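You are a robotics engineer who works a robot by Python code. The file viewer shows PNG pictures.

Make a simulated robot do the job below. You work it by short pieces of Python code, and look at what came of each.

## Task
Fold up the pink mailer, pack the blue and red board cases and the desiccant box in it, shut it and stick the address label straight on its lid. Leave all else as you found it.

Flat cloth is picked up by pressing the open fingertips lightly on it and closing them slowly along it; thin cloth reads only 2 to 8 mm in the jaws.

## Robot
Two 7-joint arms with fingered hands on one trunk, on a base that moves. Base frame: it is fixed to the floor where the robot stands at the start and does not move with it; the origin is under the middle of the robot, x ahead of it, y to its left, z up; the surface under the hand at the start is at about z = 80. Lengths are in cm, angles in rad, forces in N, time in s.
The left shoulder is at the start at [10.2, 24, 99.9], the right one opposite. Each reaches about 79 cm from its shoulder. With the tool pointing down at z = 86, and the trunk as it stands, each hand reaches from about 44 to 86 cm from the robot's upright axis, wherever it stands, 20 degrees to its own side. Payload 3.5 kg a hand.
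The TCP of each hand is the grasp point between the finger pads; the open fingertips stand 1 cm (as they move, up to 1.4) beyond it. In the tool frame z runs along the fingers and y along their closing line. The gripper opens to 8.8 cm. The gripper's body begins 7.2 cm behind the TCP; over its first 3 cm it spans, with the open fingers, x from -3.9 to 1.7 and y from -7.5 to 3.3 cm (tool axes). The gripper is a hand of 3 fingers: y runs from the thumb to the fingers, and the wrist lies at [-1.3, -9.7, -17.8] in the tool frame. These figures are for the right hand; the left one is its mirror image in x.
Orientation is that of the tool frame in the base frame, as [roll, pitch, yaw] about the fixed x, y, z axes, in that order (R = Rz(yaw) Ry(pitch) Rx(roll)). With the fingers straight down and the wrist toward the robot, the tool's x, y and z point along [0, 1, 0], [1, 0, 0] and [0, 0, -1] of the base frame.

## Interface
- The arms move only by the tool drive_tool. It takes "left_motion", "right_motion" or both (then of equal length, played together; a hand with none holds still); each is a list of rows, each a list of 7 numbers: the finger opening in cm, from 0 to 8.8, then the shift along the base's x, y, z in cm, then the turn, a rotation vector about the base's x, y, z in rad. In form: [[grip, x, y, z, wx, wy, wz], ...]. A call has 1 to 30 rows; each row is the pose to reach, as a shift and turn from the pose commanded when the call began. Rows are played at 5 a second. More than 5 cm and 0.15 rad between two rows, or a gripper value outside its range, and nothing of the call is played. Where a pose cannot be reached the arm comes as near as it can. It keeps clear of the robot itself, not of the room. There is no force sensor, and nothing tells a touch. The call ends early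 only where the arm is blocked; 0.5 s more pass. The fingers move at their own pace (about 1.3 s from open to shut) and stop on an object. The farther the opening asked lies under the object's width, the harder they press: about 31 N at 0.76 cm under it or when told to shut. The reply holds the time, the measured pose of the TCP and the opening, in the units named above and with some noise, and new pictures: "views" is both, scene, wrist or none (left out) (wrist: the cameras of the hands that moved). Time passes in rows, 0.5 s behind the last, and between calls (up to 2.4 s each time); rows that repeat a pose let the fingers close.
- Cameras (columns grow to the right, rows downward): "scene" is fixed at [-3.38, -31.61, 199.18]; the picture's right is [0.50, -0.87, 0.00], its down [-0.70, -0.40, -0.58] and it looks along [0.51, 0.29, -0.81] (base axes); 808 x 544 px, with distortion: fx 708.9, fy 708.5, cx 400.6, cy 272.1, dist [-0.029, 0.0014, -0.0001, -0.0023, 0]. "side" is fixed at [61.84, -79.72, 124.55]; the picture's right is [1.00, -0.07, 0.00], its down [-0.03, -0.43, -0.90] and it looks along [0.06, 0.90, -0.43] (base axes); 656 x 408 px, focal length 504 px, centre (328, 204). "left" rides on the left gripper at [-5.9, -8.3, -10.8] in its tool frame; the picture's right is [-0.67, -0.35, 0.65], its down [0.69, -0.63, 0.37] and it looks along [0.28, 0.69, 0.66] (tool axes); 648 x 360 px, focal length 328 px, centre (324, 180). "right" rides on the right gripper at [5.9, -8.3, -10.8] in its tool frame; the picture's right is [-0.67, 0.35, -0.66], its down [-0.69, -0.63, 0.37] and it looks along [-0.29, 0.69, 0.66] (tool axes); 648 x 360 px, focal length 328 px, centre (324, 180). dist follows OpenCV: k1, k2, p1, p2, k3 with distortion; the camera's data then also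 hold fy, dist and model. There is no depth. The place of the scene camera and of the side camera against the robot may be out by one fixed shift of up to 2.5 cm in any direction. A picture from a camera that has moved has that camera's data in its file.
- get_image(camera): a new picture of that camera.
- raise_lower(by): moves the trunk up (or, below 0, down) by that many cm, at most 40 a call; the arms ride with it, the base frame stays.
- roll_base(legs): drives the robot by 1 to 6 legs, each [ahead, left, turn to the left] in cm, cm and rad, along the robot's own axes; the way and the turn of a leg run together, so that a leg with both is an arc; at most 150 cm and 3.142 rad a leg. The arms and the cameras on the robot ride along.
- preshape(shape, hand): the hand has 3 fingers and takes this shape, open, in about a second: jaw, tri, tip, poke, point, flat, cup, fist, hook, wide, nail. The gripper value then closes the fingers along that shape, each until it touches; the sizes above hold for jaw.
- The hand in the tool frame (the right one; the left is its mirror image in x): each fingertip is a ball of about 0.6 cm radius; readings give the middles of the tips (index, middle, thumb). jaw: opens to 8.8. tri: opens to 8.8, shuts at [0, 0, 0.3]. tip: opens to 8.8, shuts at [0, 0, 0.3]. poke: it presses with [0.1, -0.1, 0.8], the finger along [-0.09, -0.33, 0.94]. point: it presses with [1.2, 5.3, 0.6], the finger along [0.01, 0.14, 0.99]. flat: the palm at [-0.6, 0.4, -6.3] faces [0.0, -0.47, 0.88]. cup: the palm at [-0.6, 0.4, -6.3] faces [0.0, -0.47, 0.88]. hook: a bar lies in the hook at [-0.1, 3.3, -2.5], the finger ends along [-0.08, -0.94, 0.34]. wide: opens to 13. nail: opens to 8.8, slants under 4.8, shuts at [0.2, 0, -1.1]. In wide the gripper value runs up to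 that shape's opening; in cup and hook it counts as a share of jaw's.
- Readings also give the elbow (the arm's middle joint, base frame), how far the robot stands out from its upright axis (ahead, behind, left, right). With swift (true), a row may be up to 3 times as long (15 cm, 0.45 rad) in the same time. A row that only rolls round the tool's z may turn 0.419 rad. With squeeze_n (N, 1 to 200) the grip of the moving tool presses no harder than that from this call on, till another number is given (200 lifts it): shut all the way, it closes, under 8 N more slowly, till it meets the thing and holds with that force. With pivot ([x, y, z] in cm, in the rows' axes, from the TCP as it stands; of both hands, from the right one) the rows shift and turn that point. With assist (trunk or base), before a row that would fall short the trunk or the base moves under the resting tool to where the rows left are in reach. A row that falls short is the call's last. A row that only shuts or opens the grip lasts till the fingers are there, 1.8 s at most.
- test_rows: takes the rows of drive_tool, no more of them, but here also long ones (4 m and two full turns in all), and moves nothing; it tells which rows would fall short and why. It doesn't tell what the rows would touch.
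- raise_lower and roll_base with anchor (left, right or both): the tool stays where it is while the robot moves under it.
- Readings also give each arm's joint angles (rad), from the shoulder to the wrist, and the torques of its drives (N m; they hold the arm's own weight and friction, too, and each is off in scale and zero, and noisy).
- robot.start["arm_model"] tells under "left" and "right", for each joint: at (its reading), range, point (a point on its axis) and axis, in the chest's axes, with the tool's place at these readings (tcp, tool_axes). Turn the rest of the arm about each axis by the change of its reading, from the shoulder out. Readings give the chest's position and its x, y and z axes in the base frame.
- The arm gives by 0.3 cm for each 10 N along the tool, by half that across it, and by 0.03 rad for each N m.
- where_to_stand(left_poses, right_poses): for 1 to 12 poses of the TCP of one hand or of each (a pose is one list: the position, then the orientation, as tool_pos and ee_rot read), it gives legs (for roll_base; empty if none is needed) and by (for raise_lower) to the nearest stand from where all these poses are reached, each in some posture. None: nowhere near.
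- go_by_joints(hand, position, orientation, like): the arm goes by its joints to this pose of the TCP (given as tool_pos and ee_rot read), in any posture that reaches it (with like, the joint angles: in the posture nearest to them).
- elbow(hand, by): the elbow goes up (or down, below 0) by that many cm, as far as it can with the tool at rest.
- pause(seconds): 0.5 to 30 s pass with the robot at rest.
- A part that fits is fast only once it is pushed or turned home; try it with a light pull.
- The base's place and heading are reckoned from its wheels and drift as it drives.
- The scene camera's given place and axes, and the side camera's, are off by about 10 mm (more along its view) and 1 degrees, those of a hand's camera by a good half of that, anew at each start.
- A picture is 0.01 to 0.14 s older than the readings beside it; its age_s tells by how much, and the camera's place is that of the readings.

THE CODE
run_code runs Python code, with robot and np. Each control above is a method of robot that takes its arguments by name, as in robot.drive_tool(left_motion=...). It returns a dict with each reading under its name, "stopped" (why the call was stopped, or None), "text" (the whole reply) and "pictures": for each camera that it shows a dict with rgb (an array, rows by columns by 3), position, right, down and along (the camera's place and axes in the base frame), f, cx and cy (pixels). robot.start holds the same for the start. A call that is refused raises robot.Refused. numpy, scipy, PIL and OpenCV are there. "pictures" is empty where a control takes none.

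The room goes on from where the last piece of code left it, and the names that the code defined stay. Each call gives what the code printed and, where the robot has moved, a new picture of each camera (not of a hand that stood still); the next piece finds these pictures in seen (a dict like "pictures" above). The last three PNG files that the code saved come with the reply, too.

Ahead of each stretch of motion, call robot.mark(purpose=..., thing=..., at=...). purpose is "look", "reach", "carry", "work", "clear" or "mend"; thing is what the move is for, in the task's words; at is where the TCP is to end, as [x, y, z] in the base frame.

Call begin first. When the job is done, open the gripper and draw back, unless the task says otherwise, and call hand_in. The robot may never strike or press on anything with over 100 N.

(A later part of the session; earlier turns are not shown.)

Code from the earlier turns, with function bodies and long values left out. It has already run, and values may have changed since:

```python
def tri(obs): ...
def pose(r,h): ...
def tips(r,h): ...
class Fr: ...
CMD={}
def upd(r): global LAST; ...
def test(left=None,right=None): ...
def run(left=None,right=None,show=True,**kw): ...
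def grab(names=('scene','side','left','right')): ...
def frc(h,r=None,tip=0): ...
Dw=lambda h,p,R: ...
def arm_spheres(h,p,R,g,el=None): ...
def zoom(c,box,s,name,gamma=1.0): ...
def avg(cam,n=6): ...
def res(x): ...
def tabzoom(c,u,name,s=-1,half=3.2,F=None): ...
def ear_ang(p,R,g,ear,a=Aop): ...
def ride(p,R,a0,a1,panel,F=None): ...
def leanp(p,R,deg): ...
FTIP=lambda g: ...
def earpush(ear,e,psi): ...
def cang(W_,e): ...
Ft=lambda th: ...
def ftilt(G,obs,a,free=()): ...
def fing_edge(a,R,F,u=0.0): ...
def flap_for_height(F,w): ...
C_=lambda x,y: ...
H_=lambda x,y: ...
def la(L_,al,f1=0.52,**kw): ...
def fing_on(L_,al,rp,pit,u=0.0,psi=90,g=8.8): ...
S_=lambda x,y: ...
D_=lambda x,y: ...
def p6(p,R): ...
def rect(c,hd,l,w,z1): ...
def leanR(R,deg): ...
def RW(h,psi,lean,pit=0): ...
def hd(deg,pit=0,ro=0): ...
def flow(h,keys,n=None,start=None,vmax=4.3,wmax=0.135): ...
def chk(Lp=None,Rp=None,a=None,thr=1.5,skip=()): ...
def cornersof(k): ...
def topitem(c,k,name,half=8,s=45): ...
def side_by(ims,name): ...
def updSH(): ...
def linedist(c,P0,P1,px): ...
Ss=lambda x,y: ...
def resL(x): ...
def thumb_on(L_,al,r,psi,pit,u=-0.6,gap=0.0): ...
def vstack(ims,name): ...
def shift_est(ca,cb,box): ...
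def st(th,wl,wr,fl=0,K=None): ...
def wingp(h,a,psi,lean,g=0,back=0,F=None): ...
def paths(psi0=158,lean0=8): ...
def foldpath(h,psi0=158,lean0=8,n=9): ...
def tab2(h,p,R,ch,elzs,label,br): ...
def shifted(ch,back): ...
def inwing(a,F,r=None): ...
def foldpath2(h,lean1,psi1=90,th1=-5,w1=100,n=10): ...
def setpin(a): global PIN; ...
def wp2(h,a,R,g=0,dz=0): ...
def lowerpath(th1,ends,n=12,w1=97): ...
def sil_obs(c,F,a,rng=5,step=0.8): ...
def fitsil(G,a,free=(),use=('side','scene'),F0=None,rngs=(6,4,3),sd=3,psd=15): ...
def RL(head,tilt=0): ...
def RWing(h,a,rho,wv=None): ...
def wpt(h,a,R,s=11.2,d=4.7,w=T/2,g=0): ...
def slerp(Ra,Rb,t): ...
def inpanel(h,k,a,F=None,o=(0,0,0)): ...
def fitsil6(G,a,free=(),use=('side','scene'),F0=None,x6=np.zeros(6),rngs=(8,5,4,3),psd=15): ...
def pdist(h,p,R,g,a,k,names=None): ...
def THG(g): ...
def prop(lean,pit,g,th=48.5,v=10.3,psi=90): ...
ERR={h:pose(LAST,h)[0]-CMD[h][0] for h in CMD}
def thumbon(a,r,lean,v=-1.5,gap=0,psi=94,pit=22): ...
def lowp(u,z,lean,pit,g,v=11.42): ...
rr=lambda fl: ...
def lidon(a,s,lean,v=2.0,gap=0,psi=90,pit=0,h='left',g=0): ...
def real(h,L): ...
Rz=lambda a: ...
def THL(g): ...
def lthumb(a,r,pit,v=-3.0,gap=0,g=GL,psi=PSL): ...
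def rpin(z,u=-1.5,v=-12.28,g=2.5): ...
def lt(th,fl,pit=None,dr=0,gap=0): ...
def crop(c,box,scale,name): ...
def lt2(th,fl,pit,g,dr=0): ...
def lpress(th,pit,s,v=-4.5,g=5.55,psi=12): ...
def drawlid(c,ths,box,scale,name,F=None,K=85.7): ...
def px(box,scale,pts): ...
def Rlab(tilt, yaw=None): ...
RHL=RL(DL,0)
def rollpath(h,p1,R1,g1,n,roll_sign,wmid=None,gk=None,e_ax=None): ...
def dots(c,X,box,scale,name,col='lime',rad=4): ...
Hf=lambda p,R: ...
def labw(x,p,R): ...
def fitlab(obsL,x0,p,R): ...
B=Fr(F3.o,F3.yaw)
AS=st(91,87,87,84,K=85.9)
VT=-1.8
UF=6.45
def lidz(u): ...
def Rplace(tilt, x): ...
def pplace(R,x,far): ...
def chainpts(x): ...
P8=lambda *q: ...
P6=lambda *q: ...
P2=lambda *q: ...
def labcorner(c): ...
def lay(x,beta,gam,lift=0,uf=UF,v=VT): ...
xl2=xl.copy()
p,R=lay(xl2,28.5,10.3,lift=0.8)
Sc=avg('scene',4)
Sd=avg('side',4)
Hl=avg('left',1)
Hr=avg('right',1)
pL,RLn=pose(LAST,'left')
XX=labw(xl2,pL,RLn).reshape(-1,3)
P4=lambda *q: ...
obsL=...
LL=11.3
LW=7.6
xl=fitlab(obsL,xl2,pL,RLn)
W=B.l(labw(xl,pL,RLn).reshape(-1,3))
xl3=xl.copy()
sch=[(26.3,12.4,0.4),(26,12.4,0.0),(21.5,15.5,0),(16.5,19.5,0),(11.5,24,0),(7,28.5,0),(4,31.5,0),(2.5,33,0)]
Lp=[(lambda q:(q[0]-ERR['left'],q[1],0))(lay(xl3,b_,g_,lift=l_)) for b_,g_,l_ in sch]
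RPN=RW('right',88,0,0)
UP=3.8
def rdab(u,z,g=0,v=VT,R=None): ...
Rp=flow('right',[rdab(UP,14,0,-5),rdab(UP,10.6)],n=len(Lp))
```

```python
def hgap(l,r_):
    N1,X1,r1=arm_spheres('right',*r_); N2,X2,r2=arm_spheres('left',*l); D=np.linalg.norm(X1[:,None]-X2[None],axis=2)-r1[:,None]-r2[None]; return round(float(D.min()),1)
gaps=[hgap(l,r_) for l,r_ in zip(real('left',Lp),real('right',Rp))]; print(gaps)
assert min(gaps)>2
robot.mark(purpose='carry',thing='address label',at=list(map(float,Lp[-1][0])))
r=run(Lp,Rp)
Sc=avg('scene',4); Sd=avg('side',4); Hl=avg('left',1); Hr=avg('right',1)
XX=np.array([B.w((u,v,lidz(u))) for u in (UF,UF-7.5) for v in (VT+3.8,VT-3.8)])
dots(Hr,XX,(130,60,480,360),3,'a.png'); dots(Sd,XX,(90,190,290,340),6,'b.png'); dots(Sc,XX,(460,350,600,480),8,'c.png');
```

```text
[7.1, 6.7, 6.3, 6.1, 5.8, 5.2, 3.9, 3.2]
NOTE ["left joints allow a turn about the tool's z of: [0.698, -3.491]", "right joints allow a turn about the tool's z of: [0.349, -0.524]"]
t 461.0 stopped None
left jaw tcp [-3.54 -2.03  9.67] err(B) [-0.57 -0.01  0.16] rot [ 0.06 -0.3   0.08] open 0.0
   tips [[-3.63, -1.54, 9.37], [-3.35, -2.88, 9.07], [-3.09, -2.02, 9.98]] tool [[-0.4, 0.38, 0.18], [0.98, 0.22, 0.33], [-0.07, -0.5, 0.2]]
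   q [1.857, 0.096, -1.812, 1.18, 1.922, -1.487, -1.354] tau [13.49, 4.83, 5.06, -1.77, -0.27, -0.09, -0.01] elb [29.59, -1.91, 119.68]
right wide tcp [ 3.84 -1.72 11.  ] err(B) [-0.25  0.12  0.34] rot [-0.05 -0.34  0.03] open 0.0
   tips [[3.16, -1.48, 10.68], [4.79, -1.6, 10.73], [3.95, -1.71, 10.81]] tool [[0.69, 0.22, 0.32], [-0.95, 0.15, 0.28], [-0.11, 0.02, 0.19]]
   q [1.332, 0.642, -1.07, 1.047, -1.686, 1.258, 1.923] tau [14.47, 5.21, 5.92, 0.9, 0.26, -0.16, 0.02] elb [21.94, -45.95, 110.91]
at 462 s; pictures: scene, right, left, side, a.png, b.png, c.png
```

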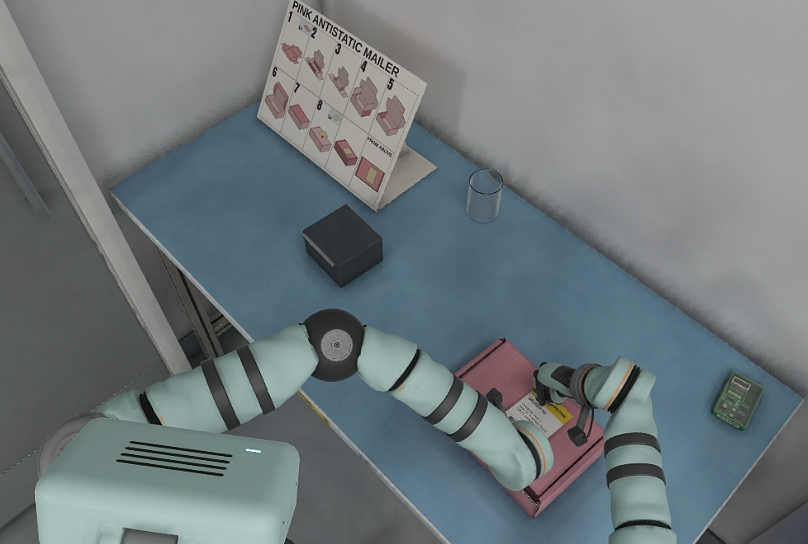

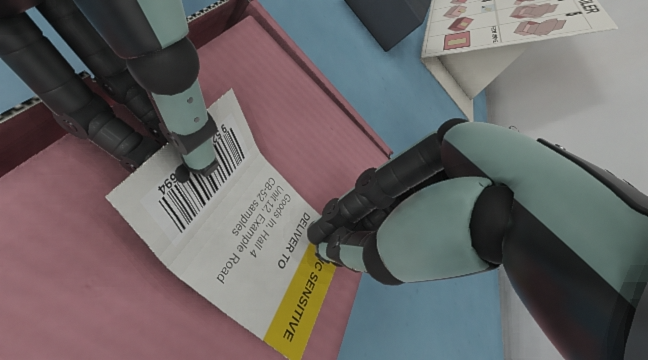

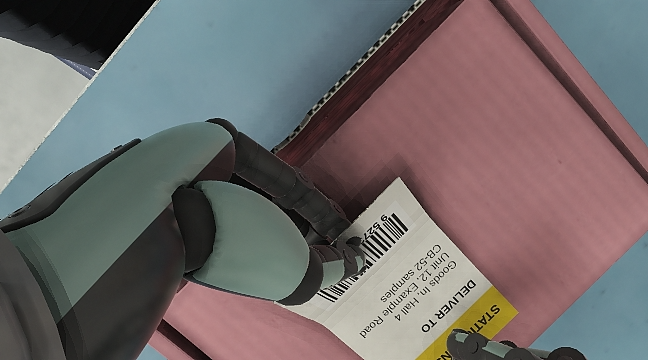

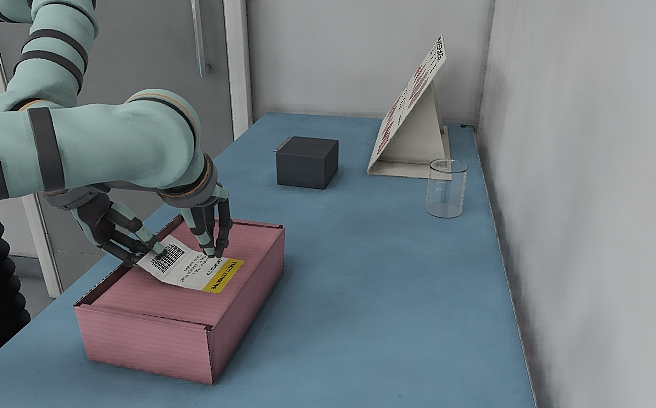

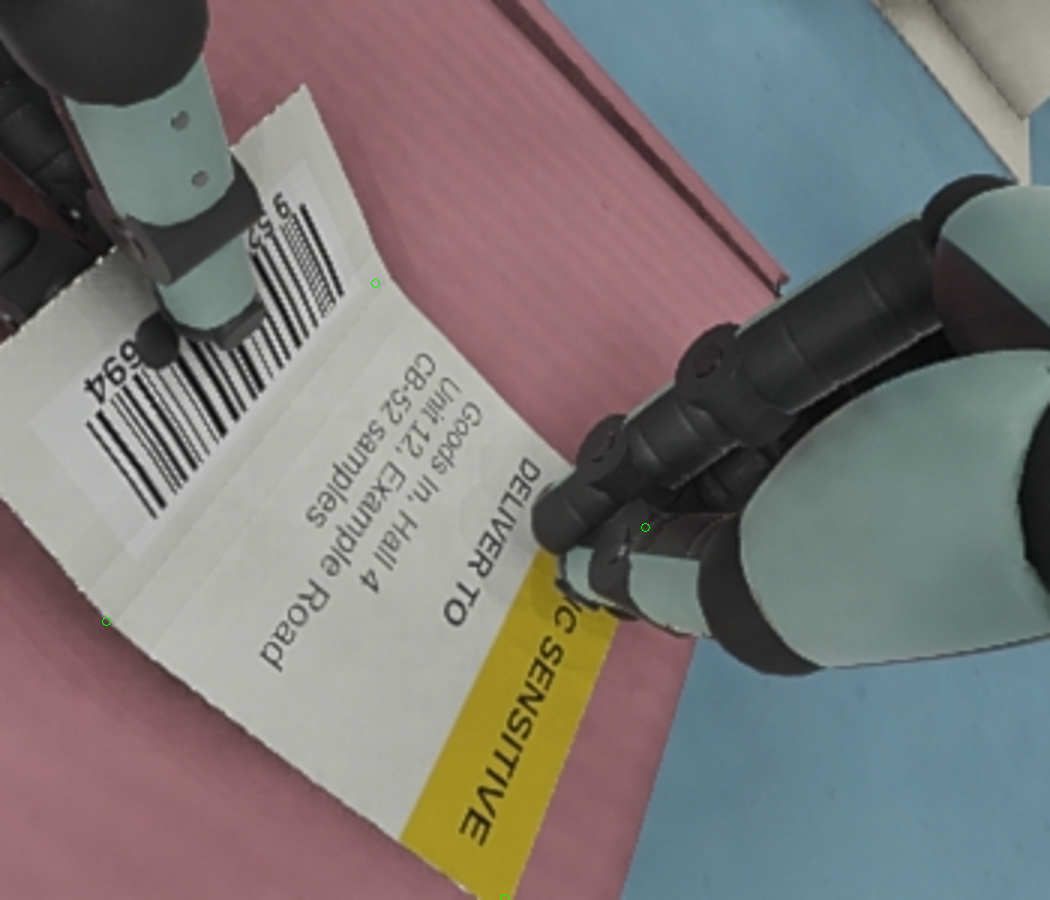

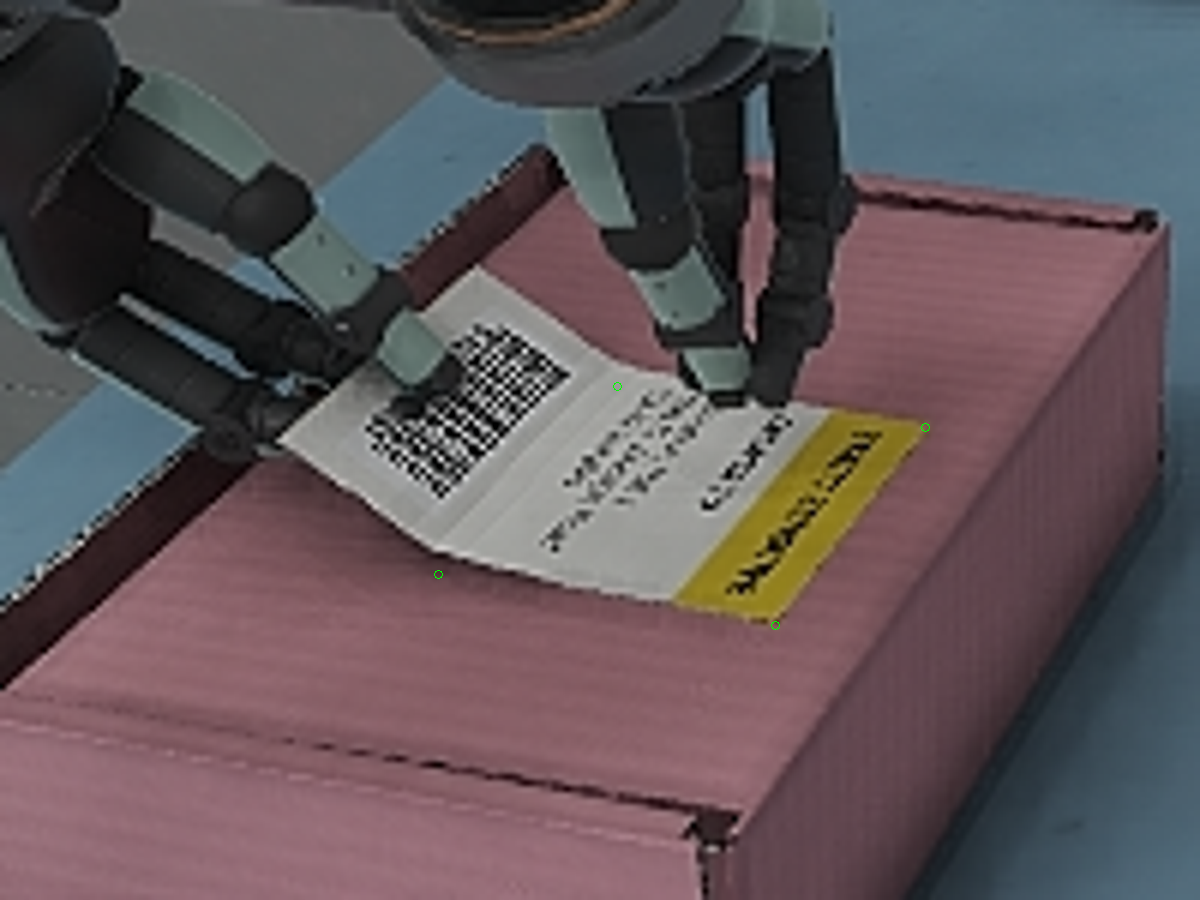

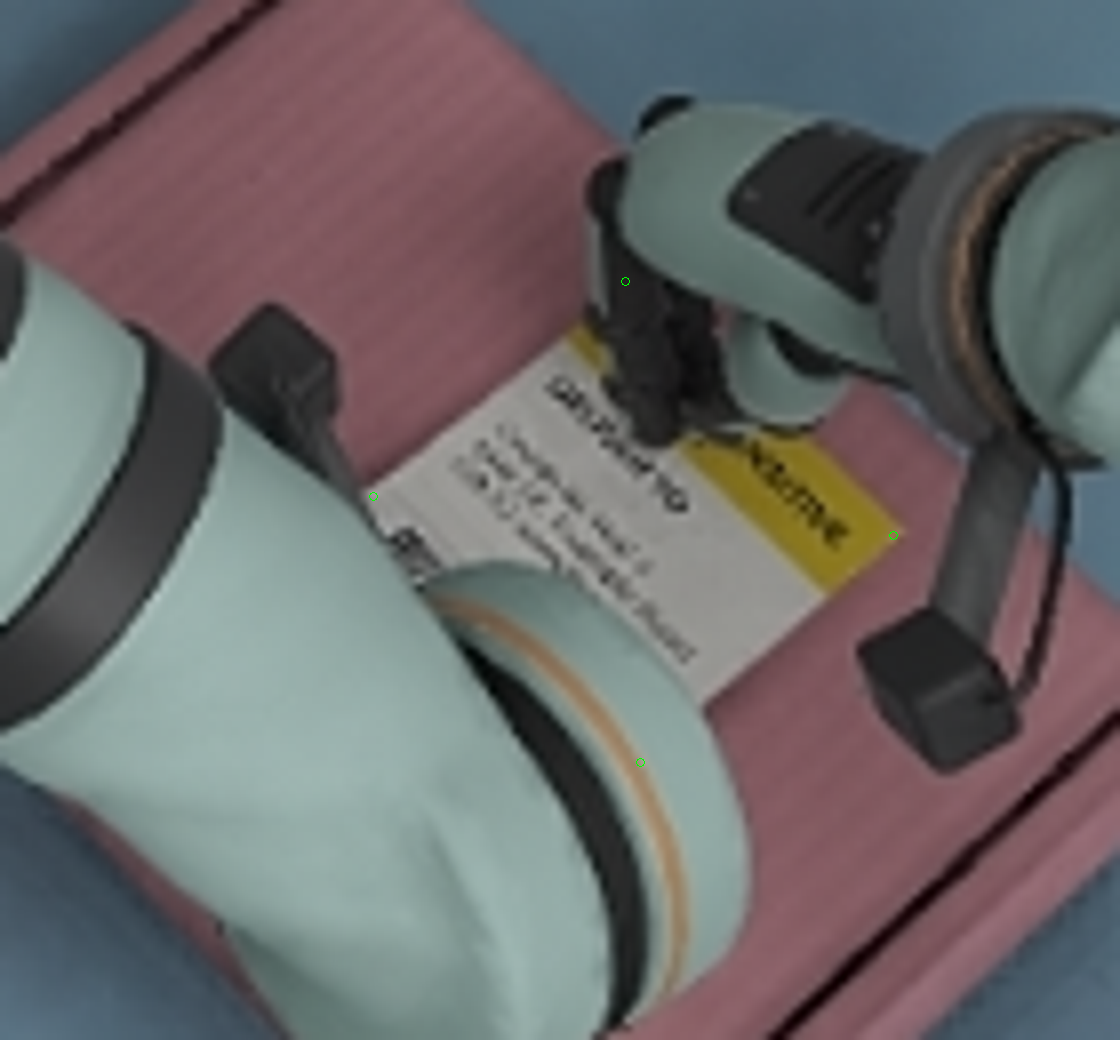

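```python
ERR['right']=B.R@np.array([-0.27,0.1,0.3])
Rp=[rdab(4.2,9.6),rdab(4.35,8.7),rdab(4.35,8.2),rdab(4.35,7.9)]
print([hgap((CMD['left'][0]+ERR['left'],CMD['left'][1],0),q) for q in real('right',Rp)],Dw('right',*Rp[-1][:2]))
t_=test(None,Rp); assert t_['text'].startswith('every row')
f0=frc('right')
robot.mark(purpose='work',thing='address label',at=list(map(float,Rp[-1][0])))
r=run(None,Rp); print(f0,frc('right'))
Sd=avg('side',3); Hl=avg('left',1); Hr=avg('right',1)
dots(Hr,XX,(30,30,480,360),2.4,'a.png'); dots(Sd,XX,(90,190,290,340),6,'b.png');
```

```text
[3.4, 3.5, 3.4, 3.4] 55.5
every row is in reach
right fingertips at the last pose, as now bent (base frame): [[51.1, -26.3, 88.0], [52.6, -26.9, 88.0], [51.8, -26.8, 88.1]]
NOTE ["right joints allow a turn about the tool's z of: [0.524, -0.349]"]
t 465.1 stopped None
left jaw tcp [-3.58 -2.01  9.68] err(B) [-0.6   0.01  0.17] rot [ 0.01 -0.41  0.05] open 0.0
   tips [[-3.67, -1.52, 9.38], [-3.37, -2.96, 9.21], [-3.13, -2.0, 9.99]] tool [[-0.4, 0.38, 0.18], [1.04, 0.09, 0.25], [-0.07, -0.5, 0.2]]
   q [1.855, 0.094, -1.812, 1.175, 1.918, -1.484, -1.358] tau [13.14, 5.14, 5.35, -1.51, 0.08, -0.1, -0.06] elb [29.57, -1.7, 119.3]
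right wide tcp [ 4.   -1.81  8.79] err(B) [-0.49  0.08  0.91] rot [ 0.19 -0.41 -0.03] open 0.0
   tips [[3.25, -1.58, 8.54], [4.86, -1.69, 8.46], [4.11, -1.8, 8.6]] tool [[0.76, 0.21, 0.25], [-0.86, 0.15, 0.34], [-0.11, 0.02, 0.19]]
   q [1.306, 0.604, -1.072, 0.979, -1.676, 1.232, 1.871] tau [7.95, 3.56, 1.06, -0.87, -0.9, -0.01, -0.06] elb [22.08, -45.57, 109.79]
[0.49 0.02 0.28] [ 0.57  0.21 13.58]
at 465 s; pictures: scene, right, side, a.png, b.png
```

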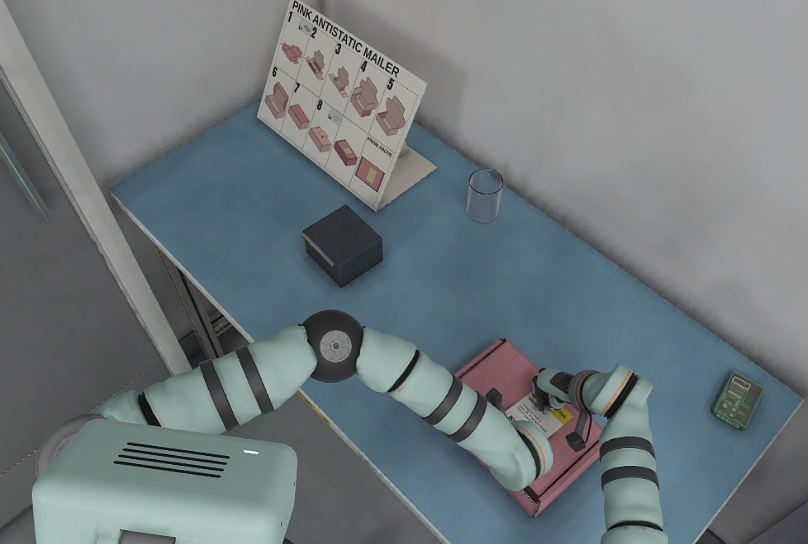

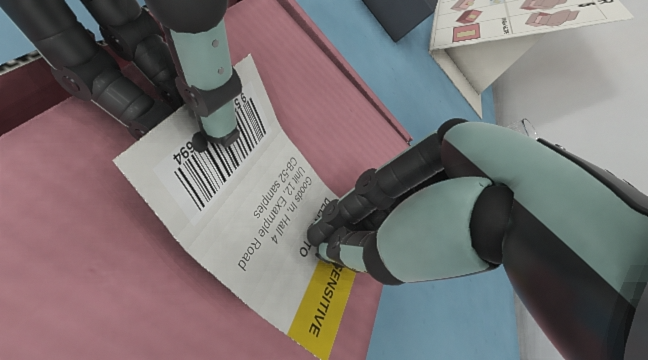

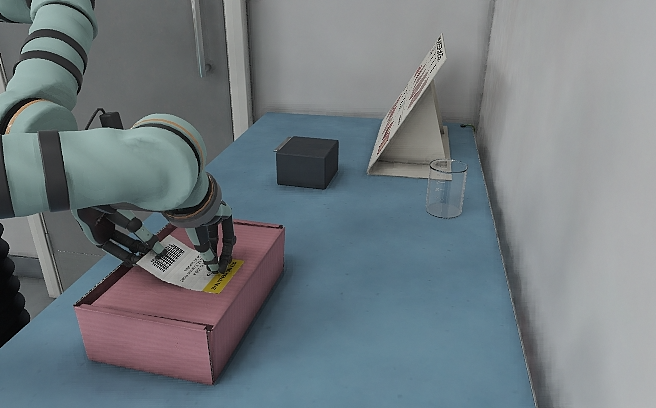

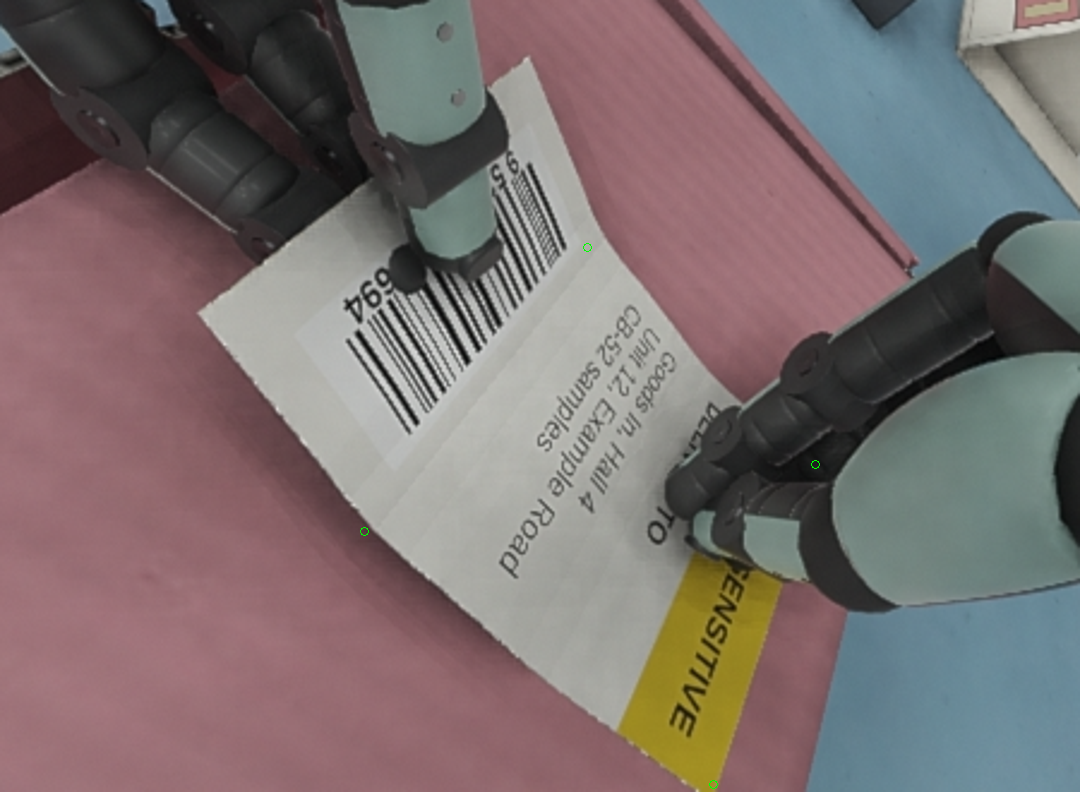

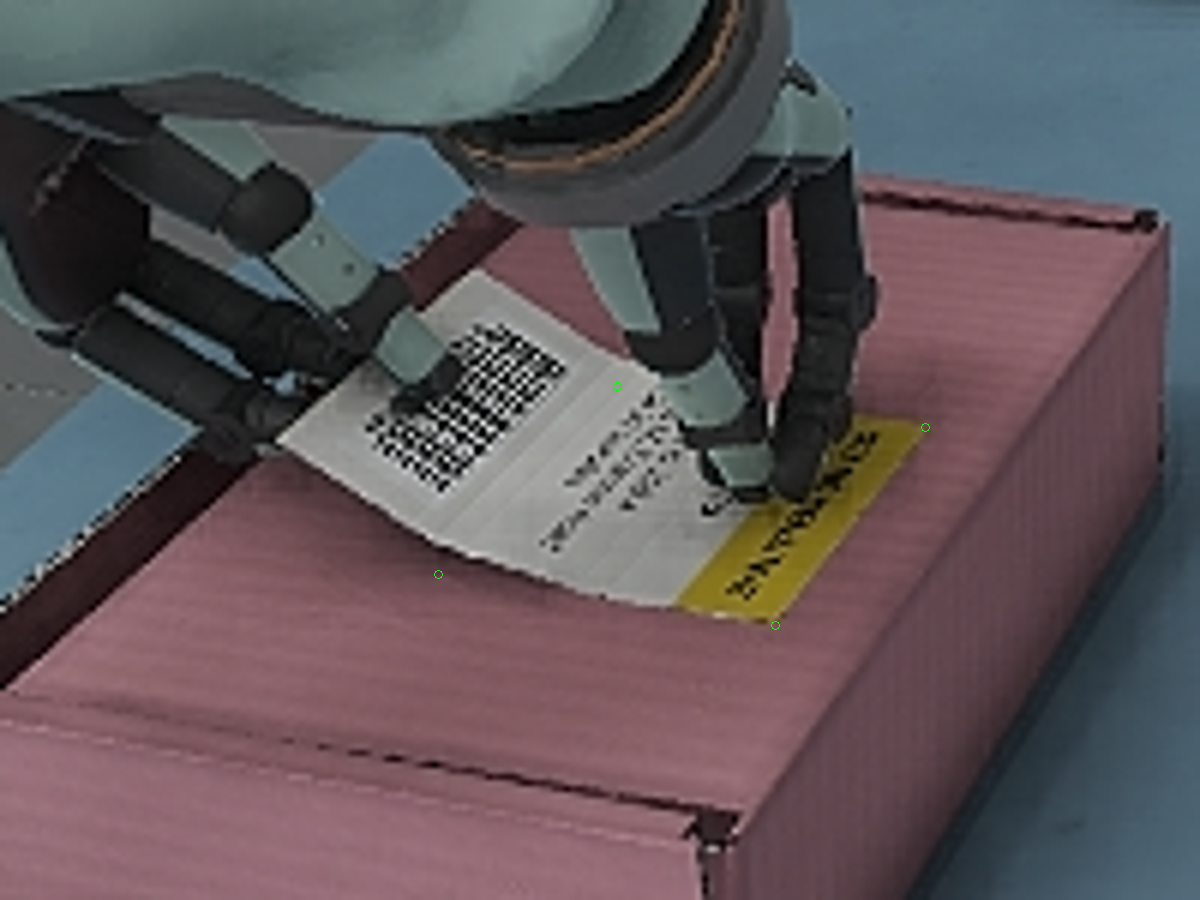

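```python
p0,R0=CMD['left']
r0=[(p0,R0,1.0)]
Lp=flow('left',[(p0+B.R@[-1.2,0,0.55],R0,1.0),(p0+B.R@[-3.4,0,1.6],R0,1.0),(p0+B.R@[-6.5,4,5],R0,1.0),(p0+B.R@[-9,16,9],Rlab(22)@RHL,1.0)],start=(p0,R0,1.0),n=11)
Lp=[(p,R,1.0 if i<5 else 6.0) for i,(p,R,g) in enumerate(Lp)]
chk(real('left',r0+Lp),None,AS,thr=2); t_=test(r0+Lp,None)
```

```text
0 L [-3.6 -2.1  9.7] Dw52 ['F:mi2 0.66', 'lid:mitip 0.33', 'flap:mi2 0.43'] 
1 L [-4.8 -2.1 10.3] Dw51 ['F:mi2 0.67', 'lid:mitip 0.91', 'flap:mi1 1.11'] 
2 L [-6.9 -2.1 11.3] Dw49 ['F:mi0 1.84', 'lid:mitip 1.91', 'flap:mitip 1.91'] 
3 L [-8.2 -1.1 12.5] Dw48 [] 
4 L [-9.4  0.5 13.9] Dw45 [] 
5 L [-10.2   2.3  14.9] Dw43 [] 
6 L [-10.8   4.2  15.8] Dw41 [] 
7 L [-11.4   6.1  16.7] Dw39 [] 
8 L [-11.9   8.2  17.4] Dw36 [] 
9 L [-12.3  10.4  18.1] Dw34 [] 
10 L [-12.5  12.7  18.5] Dw33 [] 
11 L [-12.6  13.9  18.7] Dw32 [] 
every row is in reach
left fingertips at the last pose, as now bent (base frame): [[41.3, -6.0, 98.4], [41.2, -7.4, 98.6], [41.5, -6.5, 99.2]]
at 465 s; pictures: scene, side
```

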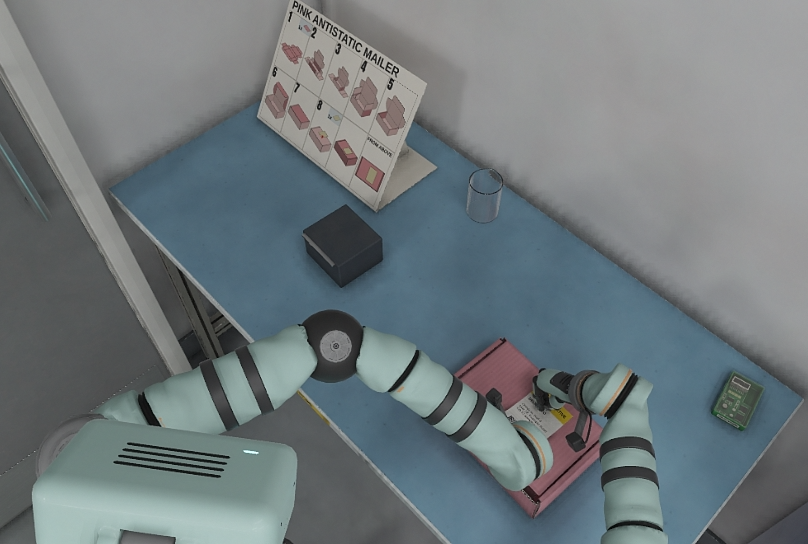

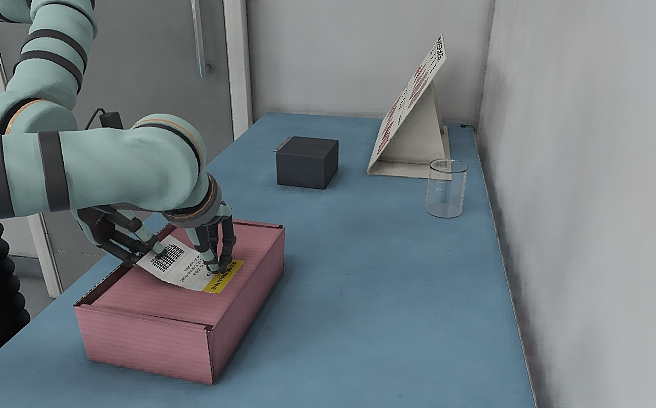

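```python
Lp=r0+[(p0+B.R@np.array(d),R0,1.0) for d in ([-0.7,0,0.3],[-2.0,0,0.9],[-3.6,0,1.8],[-4.6,0.6,2.7])]
robot.mark(purpose='clear',thing='address label',at=list(map(float,Lp[-1][0])))
r=run(Lp,None); print(frc('right'))
Sd=avg('side',3); Hl=avg('left',1); Hr=avg('right',1)
XX=np.array([B.w((u,v,lidz(u))) for u in (UF,UF-LL) for v in (VT+3.8,VT-3.8)])
dots(Hr,XX,(0,0,480,360),2.4,'a.png'); dots(Sd,XX,(90,190,290,340),6,'b.png');
```

```text
NOTE ["left joints allow a turn about the tool's z of: [0.698, -3.665]"]
t 468.4 stopped None
left jaw tcp [-7.95 -1.33 12.4 ] err(B) [-0.38  0.1   0.19] rot [ 0.01 -0.41  0.05] open 1.17
   tips [[-8.4, -0.63, 11.49], [-8.27, -1.94, 11.12], [-7.1, -1.45, 13.2]] tool [[-0.47, 1.11, 0.26], [0.9, 1.1, 0.33], [-0.04, -1.15, 0.23]]
   q [1.951, 0.192, -1.808, 1.456, 1.948, -1.508, -1.178] tau [13.07, 5.5, 5.25, -1.48, -0.12, -0.17, 0.0] elb [30.12, -0.03, 123.45]
right wide tcp [ 3.98 -1.71  8.63] err(B) [-0.51  0.18  0.75] rot [ 0.25 -0.3   0.03] open 0.0
   tips [[3.52, -1.39, 8.21], [5.0, -1.63, 8.37], [4.08, -1.84, 8.37]] tool [[0.47, 0.31, 0.42], [-1.01, 0.12, 0.27], [-0.1, -0.12, 0.26]]
   q [1.307, 0.602, -1.072, 0.976, -1.674, 1.236, 1.869] tau [8.07, 4.73, 1.24, -1.47, -1.34, -0.33, -0.18] elb [22.08, -45.57, 109.79]
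[-1.73  1.38 13.84]
at 468 s; pictures: scene, left, side, a.png, b.png
```

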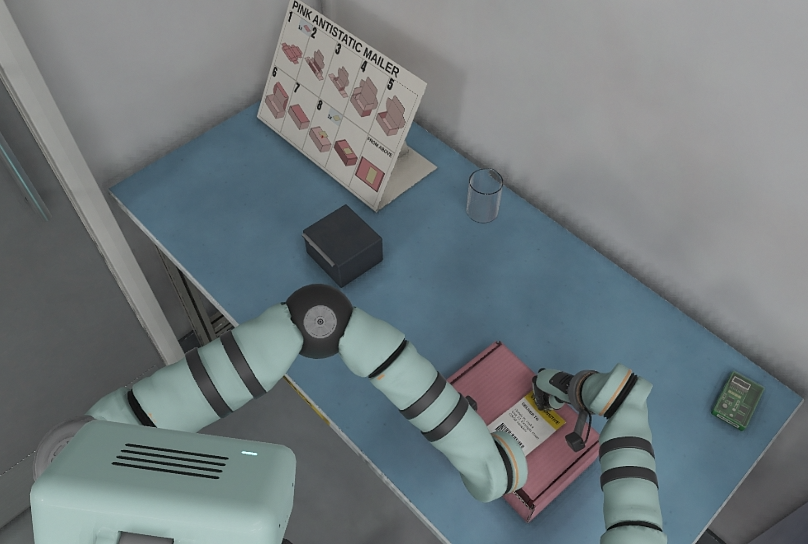

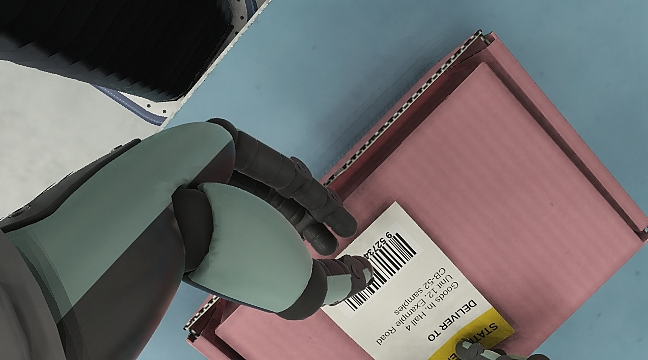

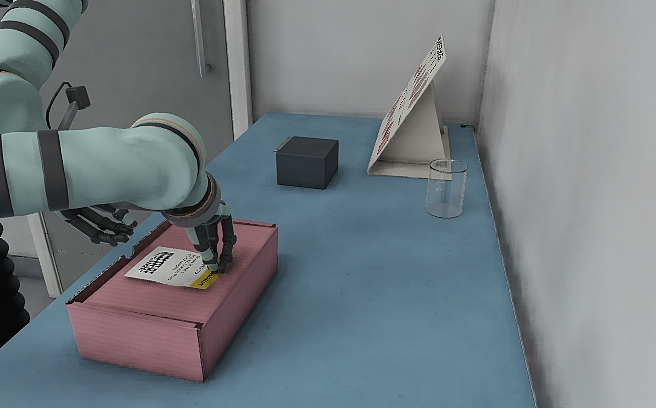

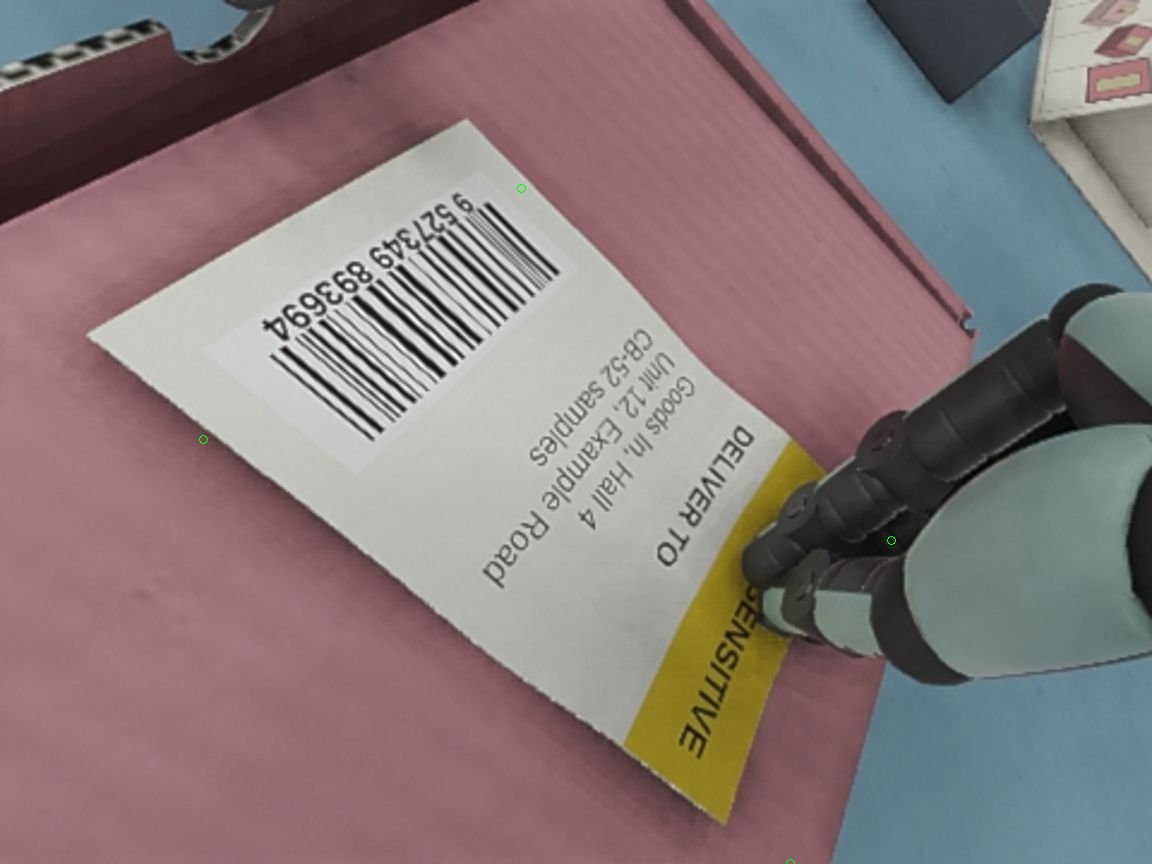

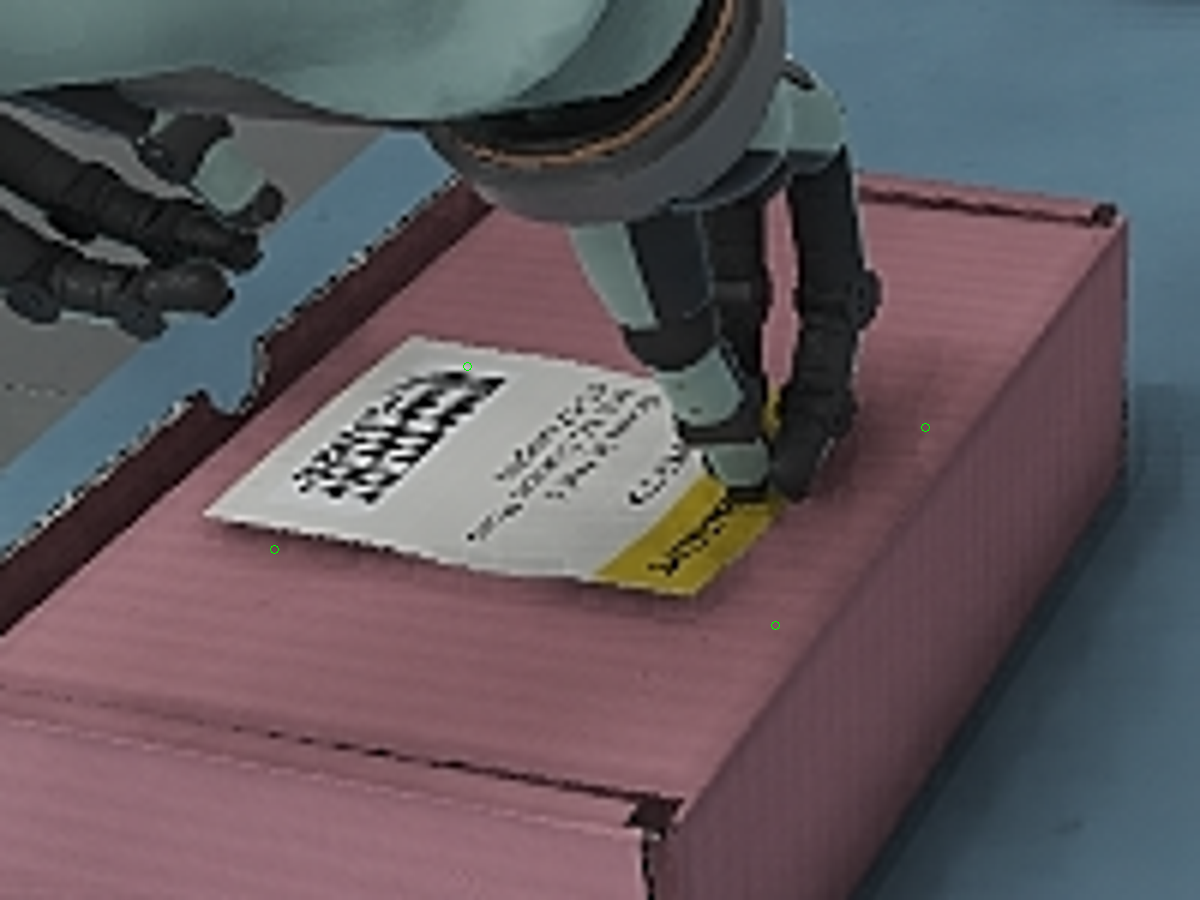

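```python
G=grab(); F4,a4=fitsil(G,st(91,87,87,84,K=85.9),free=('K','F'),rngs=(10,6,4,3))
Sc=avg('scene',6); Sd=avg('side',6); Hl=avg('left',2); Hr=avg('right',2)
crop(Hl,(300,170,560,360),4.4,'a.png'); crop(Sd,(110,230,250,310),8.5,'b.png'); crop(Sc,(480,370,590,470),10,'c.png');
PR=lambda *q:px((0,0),2.4,[q])[0]
for nm_,obs_ in dict(nearL=[(Hr,PR(468,119)),(Sd,P6(412,336)),(Hl,(395.5,201))],nearR=[(Hr,PR(86,335)),(Sd,P6(202,515))],farR=[(Hr,PR(724,825)),(Sd,P6(696,596))],yelR=[(Hr,PR(622,745)),(Sd,P6(597,581))]).items():
    X,e=tri(obs_); print(nm_,F4.l(X).round(2),e)
print('tips',F4.l(tips(LAST,'right')).round(2))
```

```text
n 280 rms 0.53 vs B [-1.03  0.09  0.  ] -0.26 {'K': 86.1, 'F': 86.2} theta 91.2
nearL [-5.24  1.95  8.04] [array([ 3.2, -1.1]), array([-0.1,  0.6]), array([-1.6, -0.1])]
nearR [-5.41 -5.75  8.16] [array([1.1, 0.1]), array([-0.2,  0.1])]
farR [ 5.78 -5.81  8.14] [array([ 3.2, -1.7]), array([-0.8,  0.9])]
yelR [ 3.54 -5.73  8.04] [array([ 3.3, -1.5]), array([-0.8,  0.8])]
tips [[ 4.56 -1.45  8.21]
 [ 6.03 -1.69  8.37]
 [ 5.11 -1.9   8.37]]
at 468 s; pictures: a.png, b.png, c.png
```

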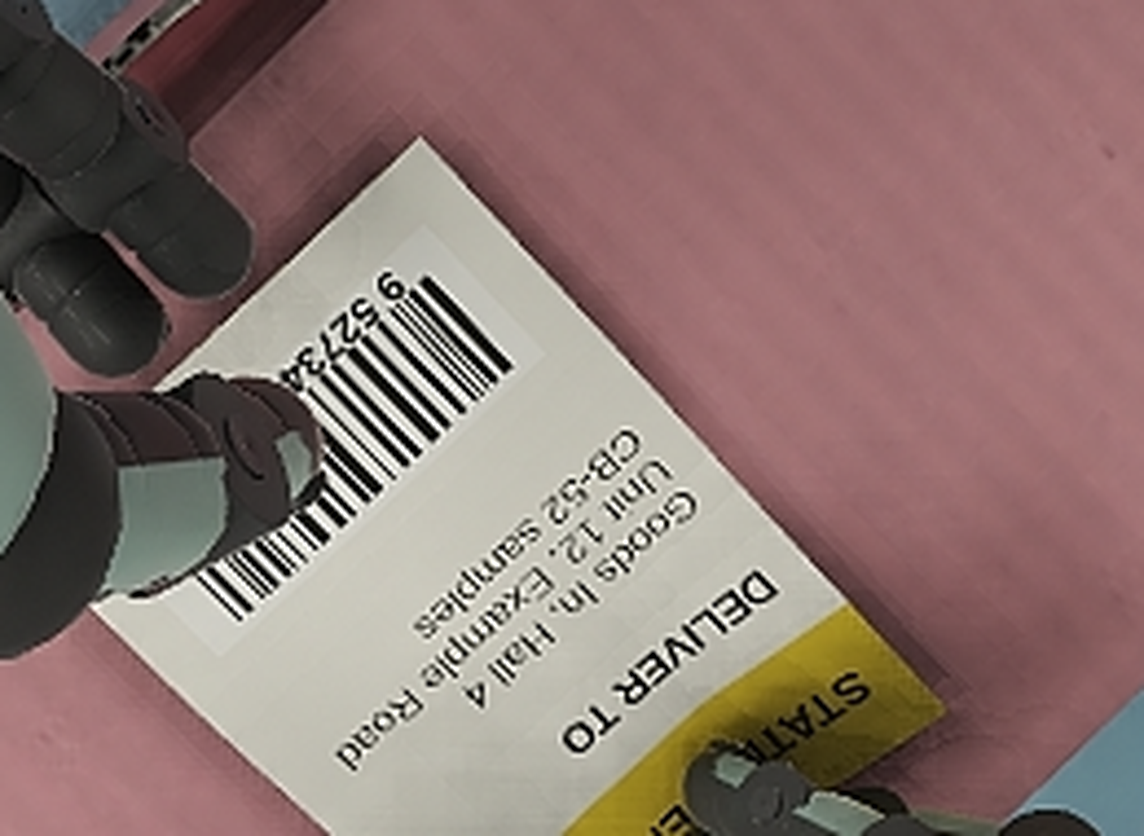

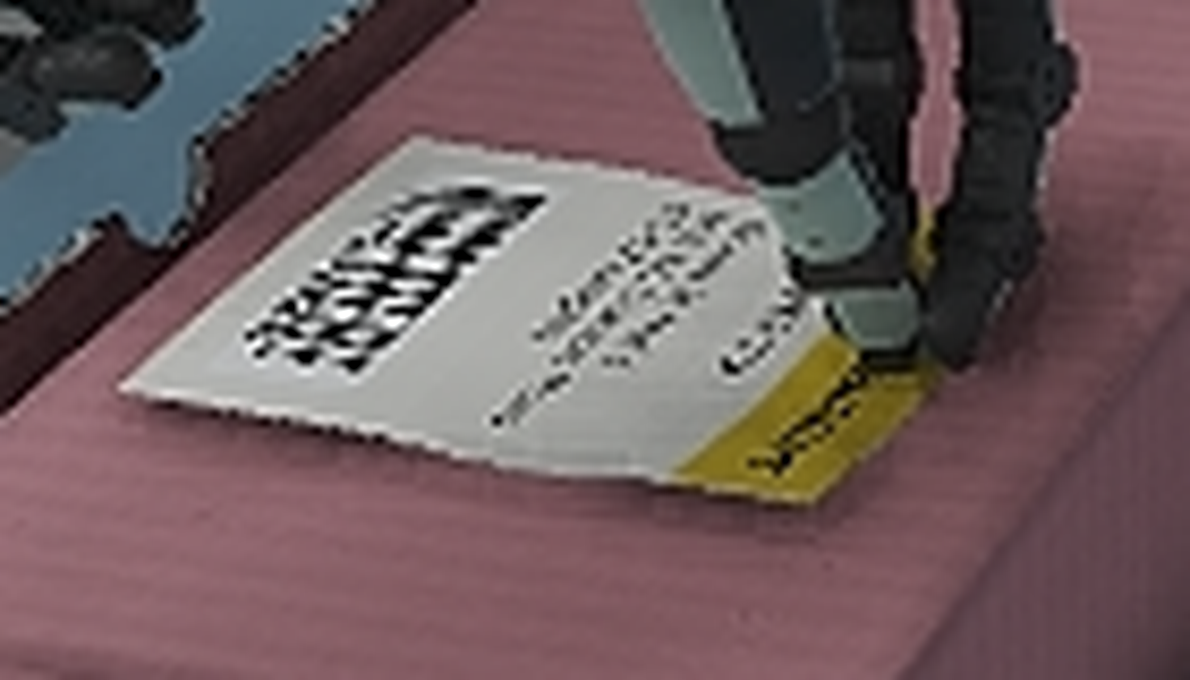

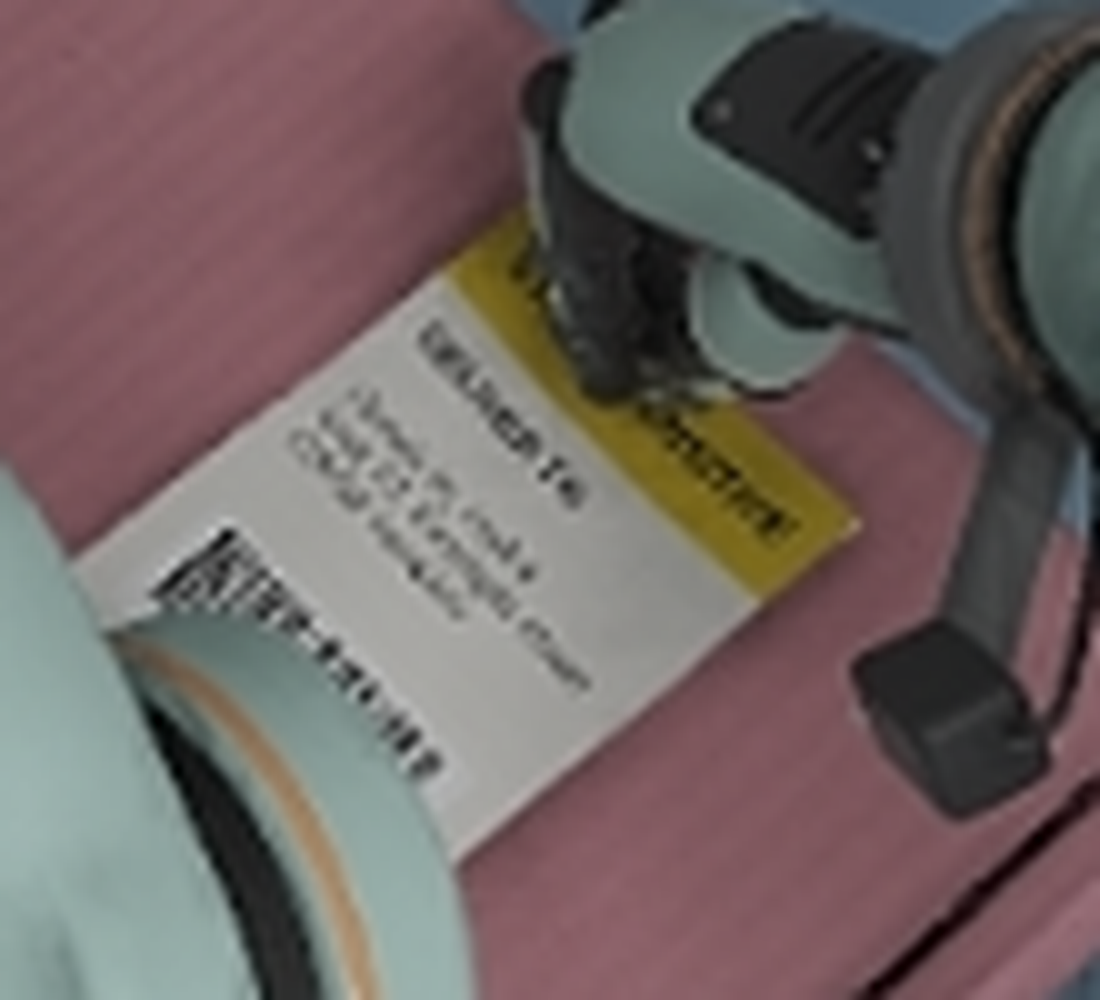

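```python
B=Fr(F4.o,F4.yaw); AS=st(91,87,87,84,K=86); VT=-1.9
ERR['right']=B.R@np.array([-0.35,0.1,0.3])
p0,R0=CMD['left']
Lp=flow('left',[(p0+B.R@[-1.6,3,2.2],R0,1.0),(p0+B.R@[-4,13,6],Rlab(22)@RHL,1.0)],n=7); Lp=[(p,R,1.0 if i<1 else 6.0) for i,(p,R,g) in enumerate(Lp)]
pr=CMD['right'][0]
Rp=flow('right',[(pr+[0,0,1.5],RPN,0),rdab(2.3,10.6)],n=7)
chk(real('left',Lp),real('right',Rp),AS,thr=2); t_=test(Lp,Rp); assert t_['text'].startswith('every row')
robot.mark(purpose='clear',thing='address label',at=list(map(float,Lp[-1][0])))
r=run(Lp,Rp)
Sc=avg('scene',6); Sd=avg('side',6); Hl=avg('left',2); Hr=avg('right',2)
crop(Hr,(0,0,480,360),2.4,'a.png'); crop(Sd,(110,230,250,310),8.5,'b.png'); crop(Sc,(480,370,590,470),10,'c.png');
```

```text
0 L [-7.8 -0.6 13.3] Dw46 []  R [ 5.2 -1.9  8.7] Dw55 ['K:mitip 1.95', 'lid:thtip 0.03']
1 L [-8.7  1.3 14.6] Dw44 []  R [ 5.2 -1.9  9.5] Dw55 ['lid:thtip 0.80']
2 L [-9.4  3.4 15.6] Dw42 []  R [ 5.1 -1.9 10. ] Dw55 ['lid:thtip 1.27']
3 L [-10.1   5.5  16.6] Dw39 []  R [ 4.6 -1.8 10.4] Dw54 ['lid:thtip 1.68']
4 L [-10.6   7.8  17.5] Dw36 []  R [ 3.8 -1.8 10.7] Dw53 []
5 L [-11.   10.2  18.2] Dw34 []  R [ 2.8 -1.8 10.9] Dw52 []
6 L [-11.1  11.4  18.4] Dw33 []  R [ 2.2 -1.8 10.9] Dw52 []
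every row is in reach
left fingertips at the last pose, as now bent (base frame): [[40.8, -8.2, 97.4], [40.6, -9.6, 97.3], [41.4, -9.0, 99.6]]
right fingertips at the last pose, as now bent (base frame): [[48.5, -25.3, 90.6], [49.9, -26.0, 90.7], [49.0, -25.9, 90.8]]
NOTE ["left joints allow a turn about the tool's z of: [1.222, -4.014]", "right joints allow a turn about the tool's z of: [0.524, -0.698]"]
t 471.0 stopped None
left jaw tcp [-11.13  11.54  18.39] err(B) [-0.59  0.07  0.18] rot [ 0.2  -0.17 -0.04] open 5.79
   tips [[-12.25, 12.07, 14.92], [-12.16, 10.7, 14.87], [-9.59, 11.63, 21.63]] tool [[-0.47, 3.64, 0.34], [0.9, 3.65, 0.2], [-0.07, -3.58, 0.24]]
   q [2.065, 0.735, -1.895, 2.168, 1.531, -1.382, -0.784] tau [11.07, 3.14, 5.01, -0.85, -0.18, -0.32, -0.01] elb [31.44, 14.68, 130.21]
right wide tcp [ 2.23 -1.95 10.68] err(B) [-0.29 -0.05  0.1 ] rot [-0.04 -0.23 -0.08] open 0.0
   tips [[1.78, -1.62, 10.26], [3.09, -1.73, 10.37], [2.33, -2.07, 10.42]] tool [[0.47, 0.31, 0.42], [-0.85, 0.25, 0.31], [-0.1, -0.12, 0.26]]
   q [1.297, 0.719, -1.072, 1.244, -1.723, 1.213, 2.063] tau [13.96, 4.58, 6.38, 0.22, 0.2, -0.2, -0.04] elb [20.63, -48.49, 110.45]
at 473 s; pictures: scene, right, left, side, a.png, b.png, c.png
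```

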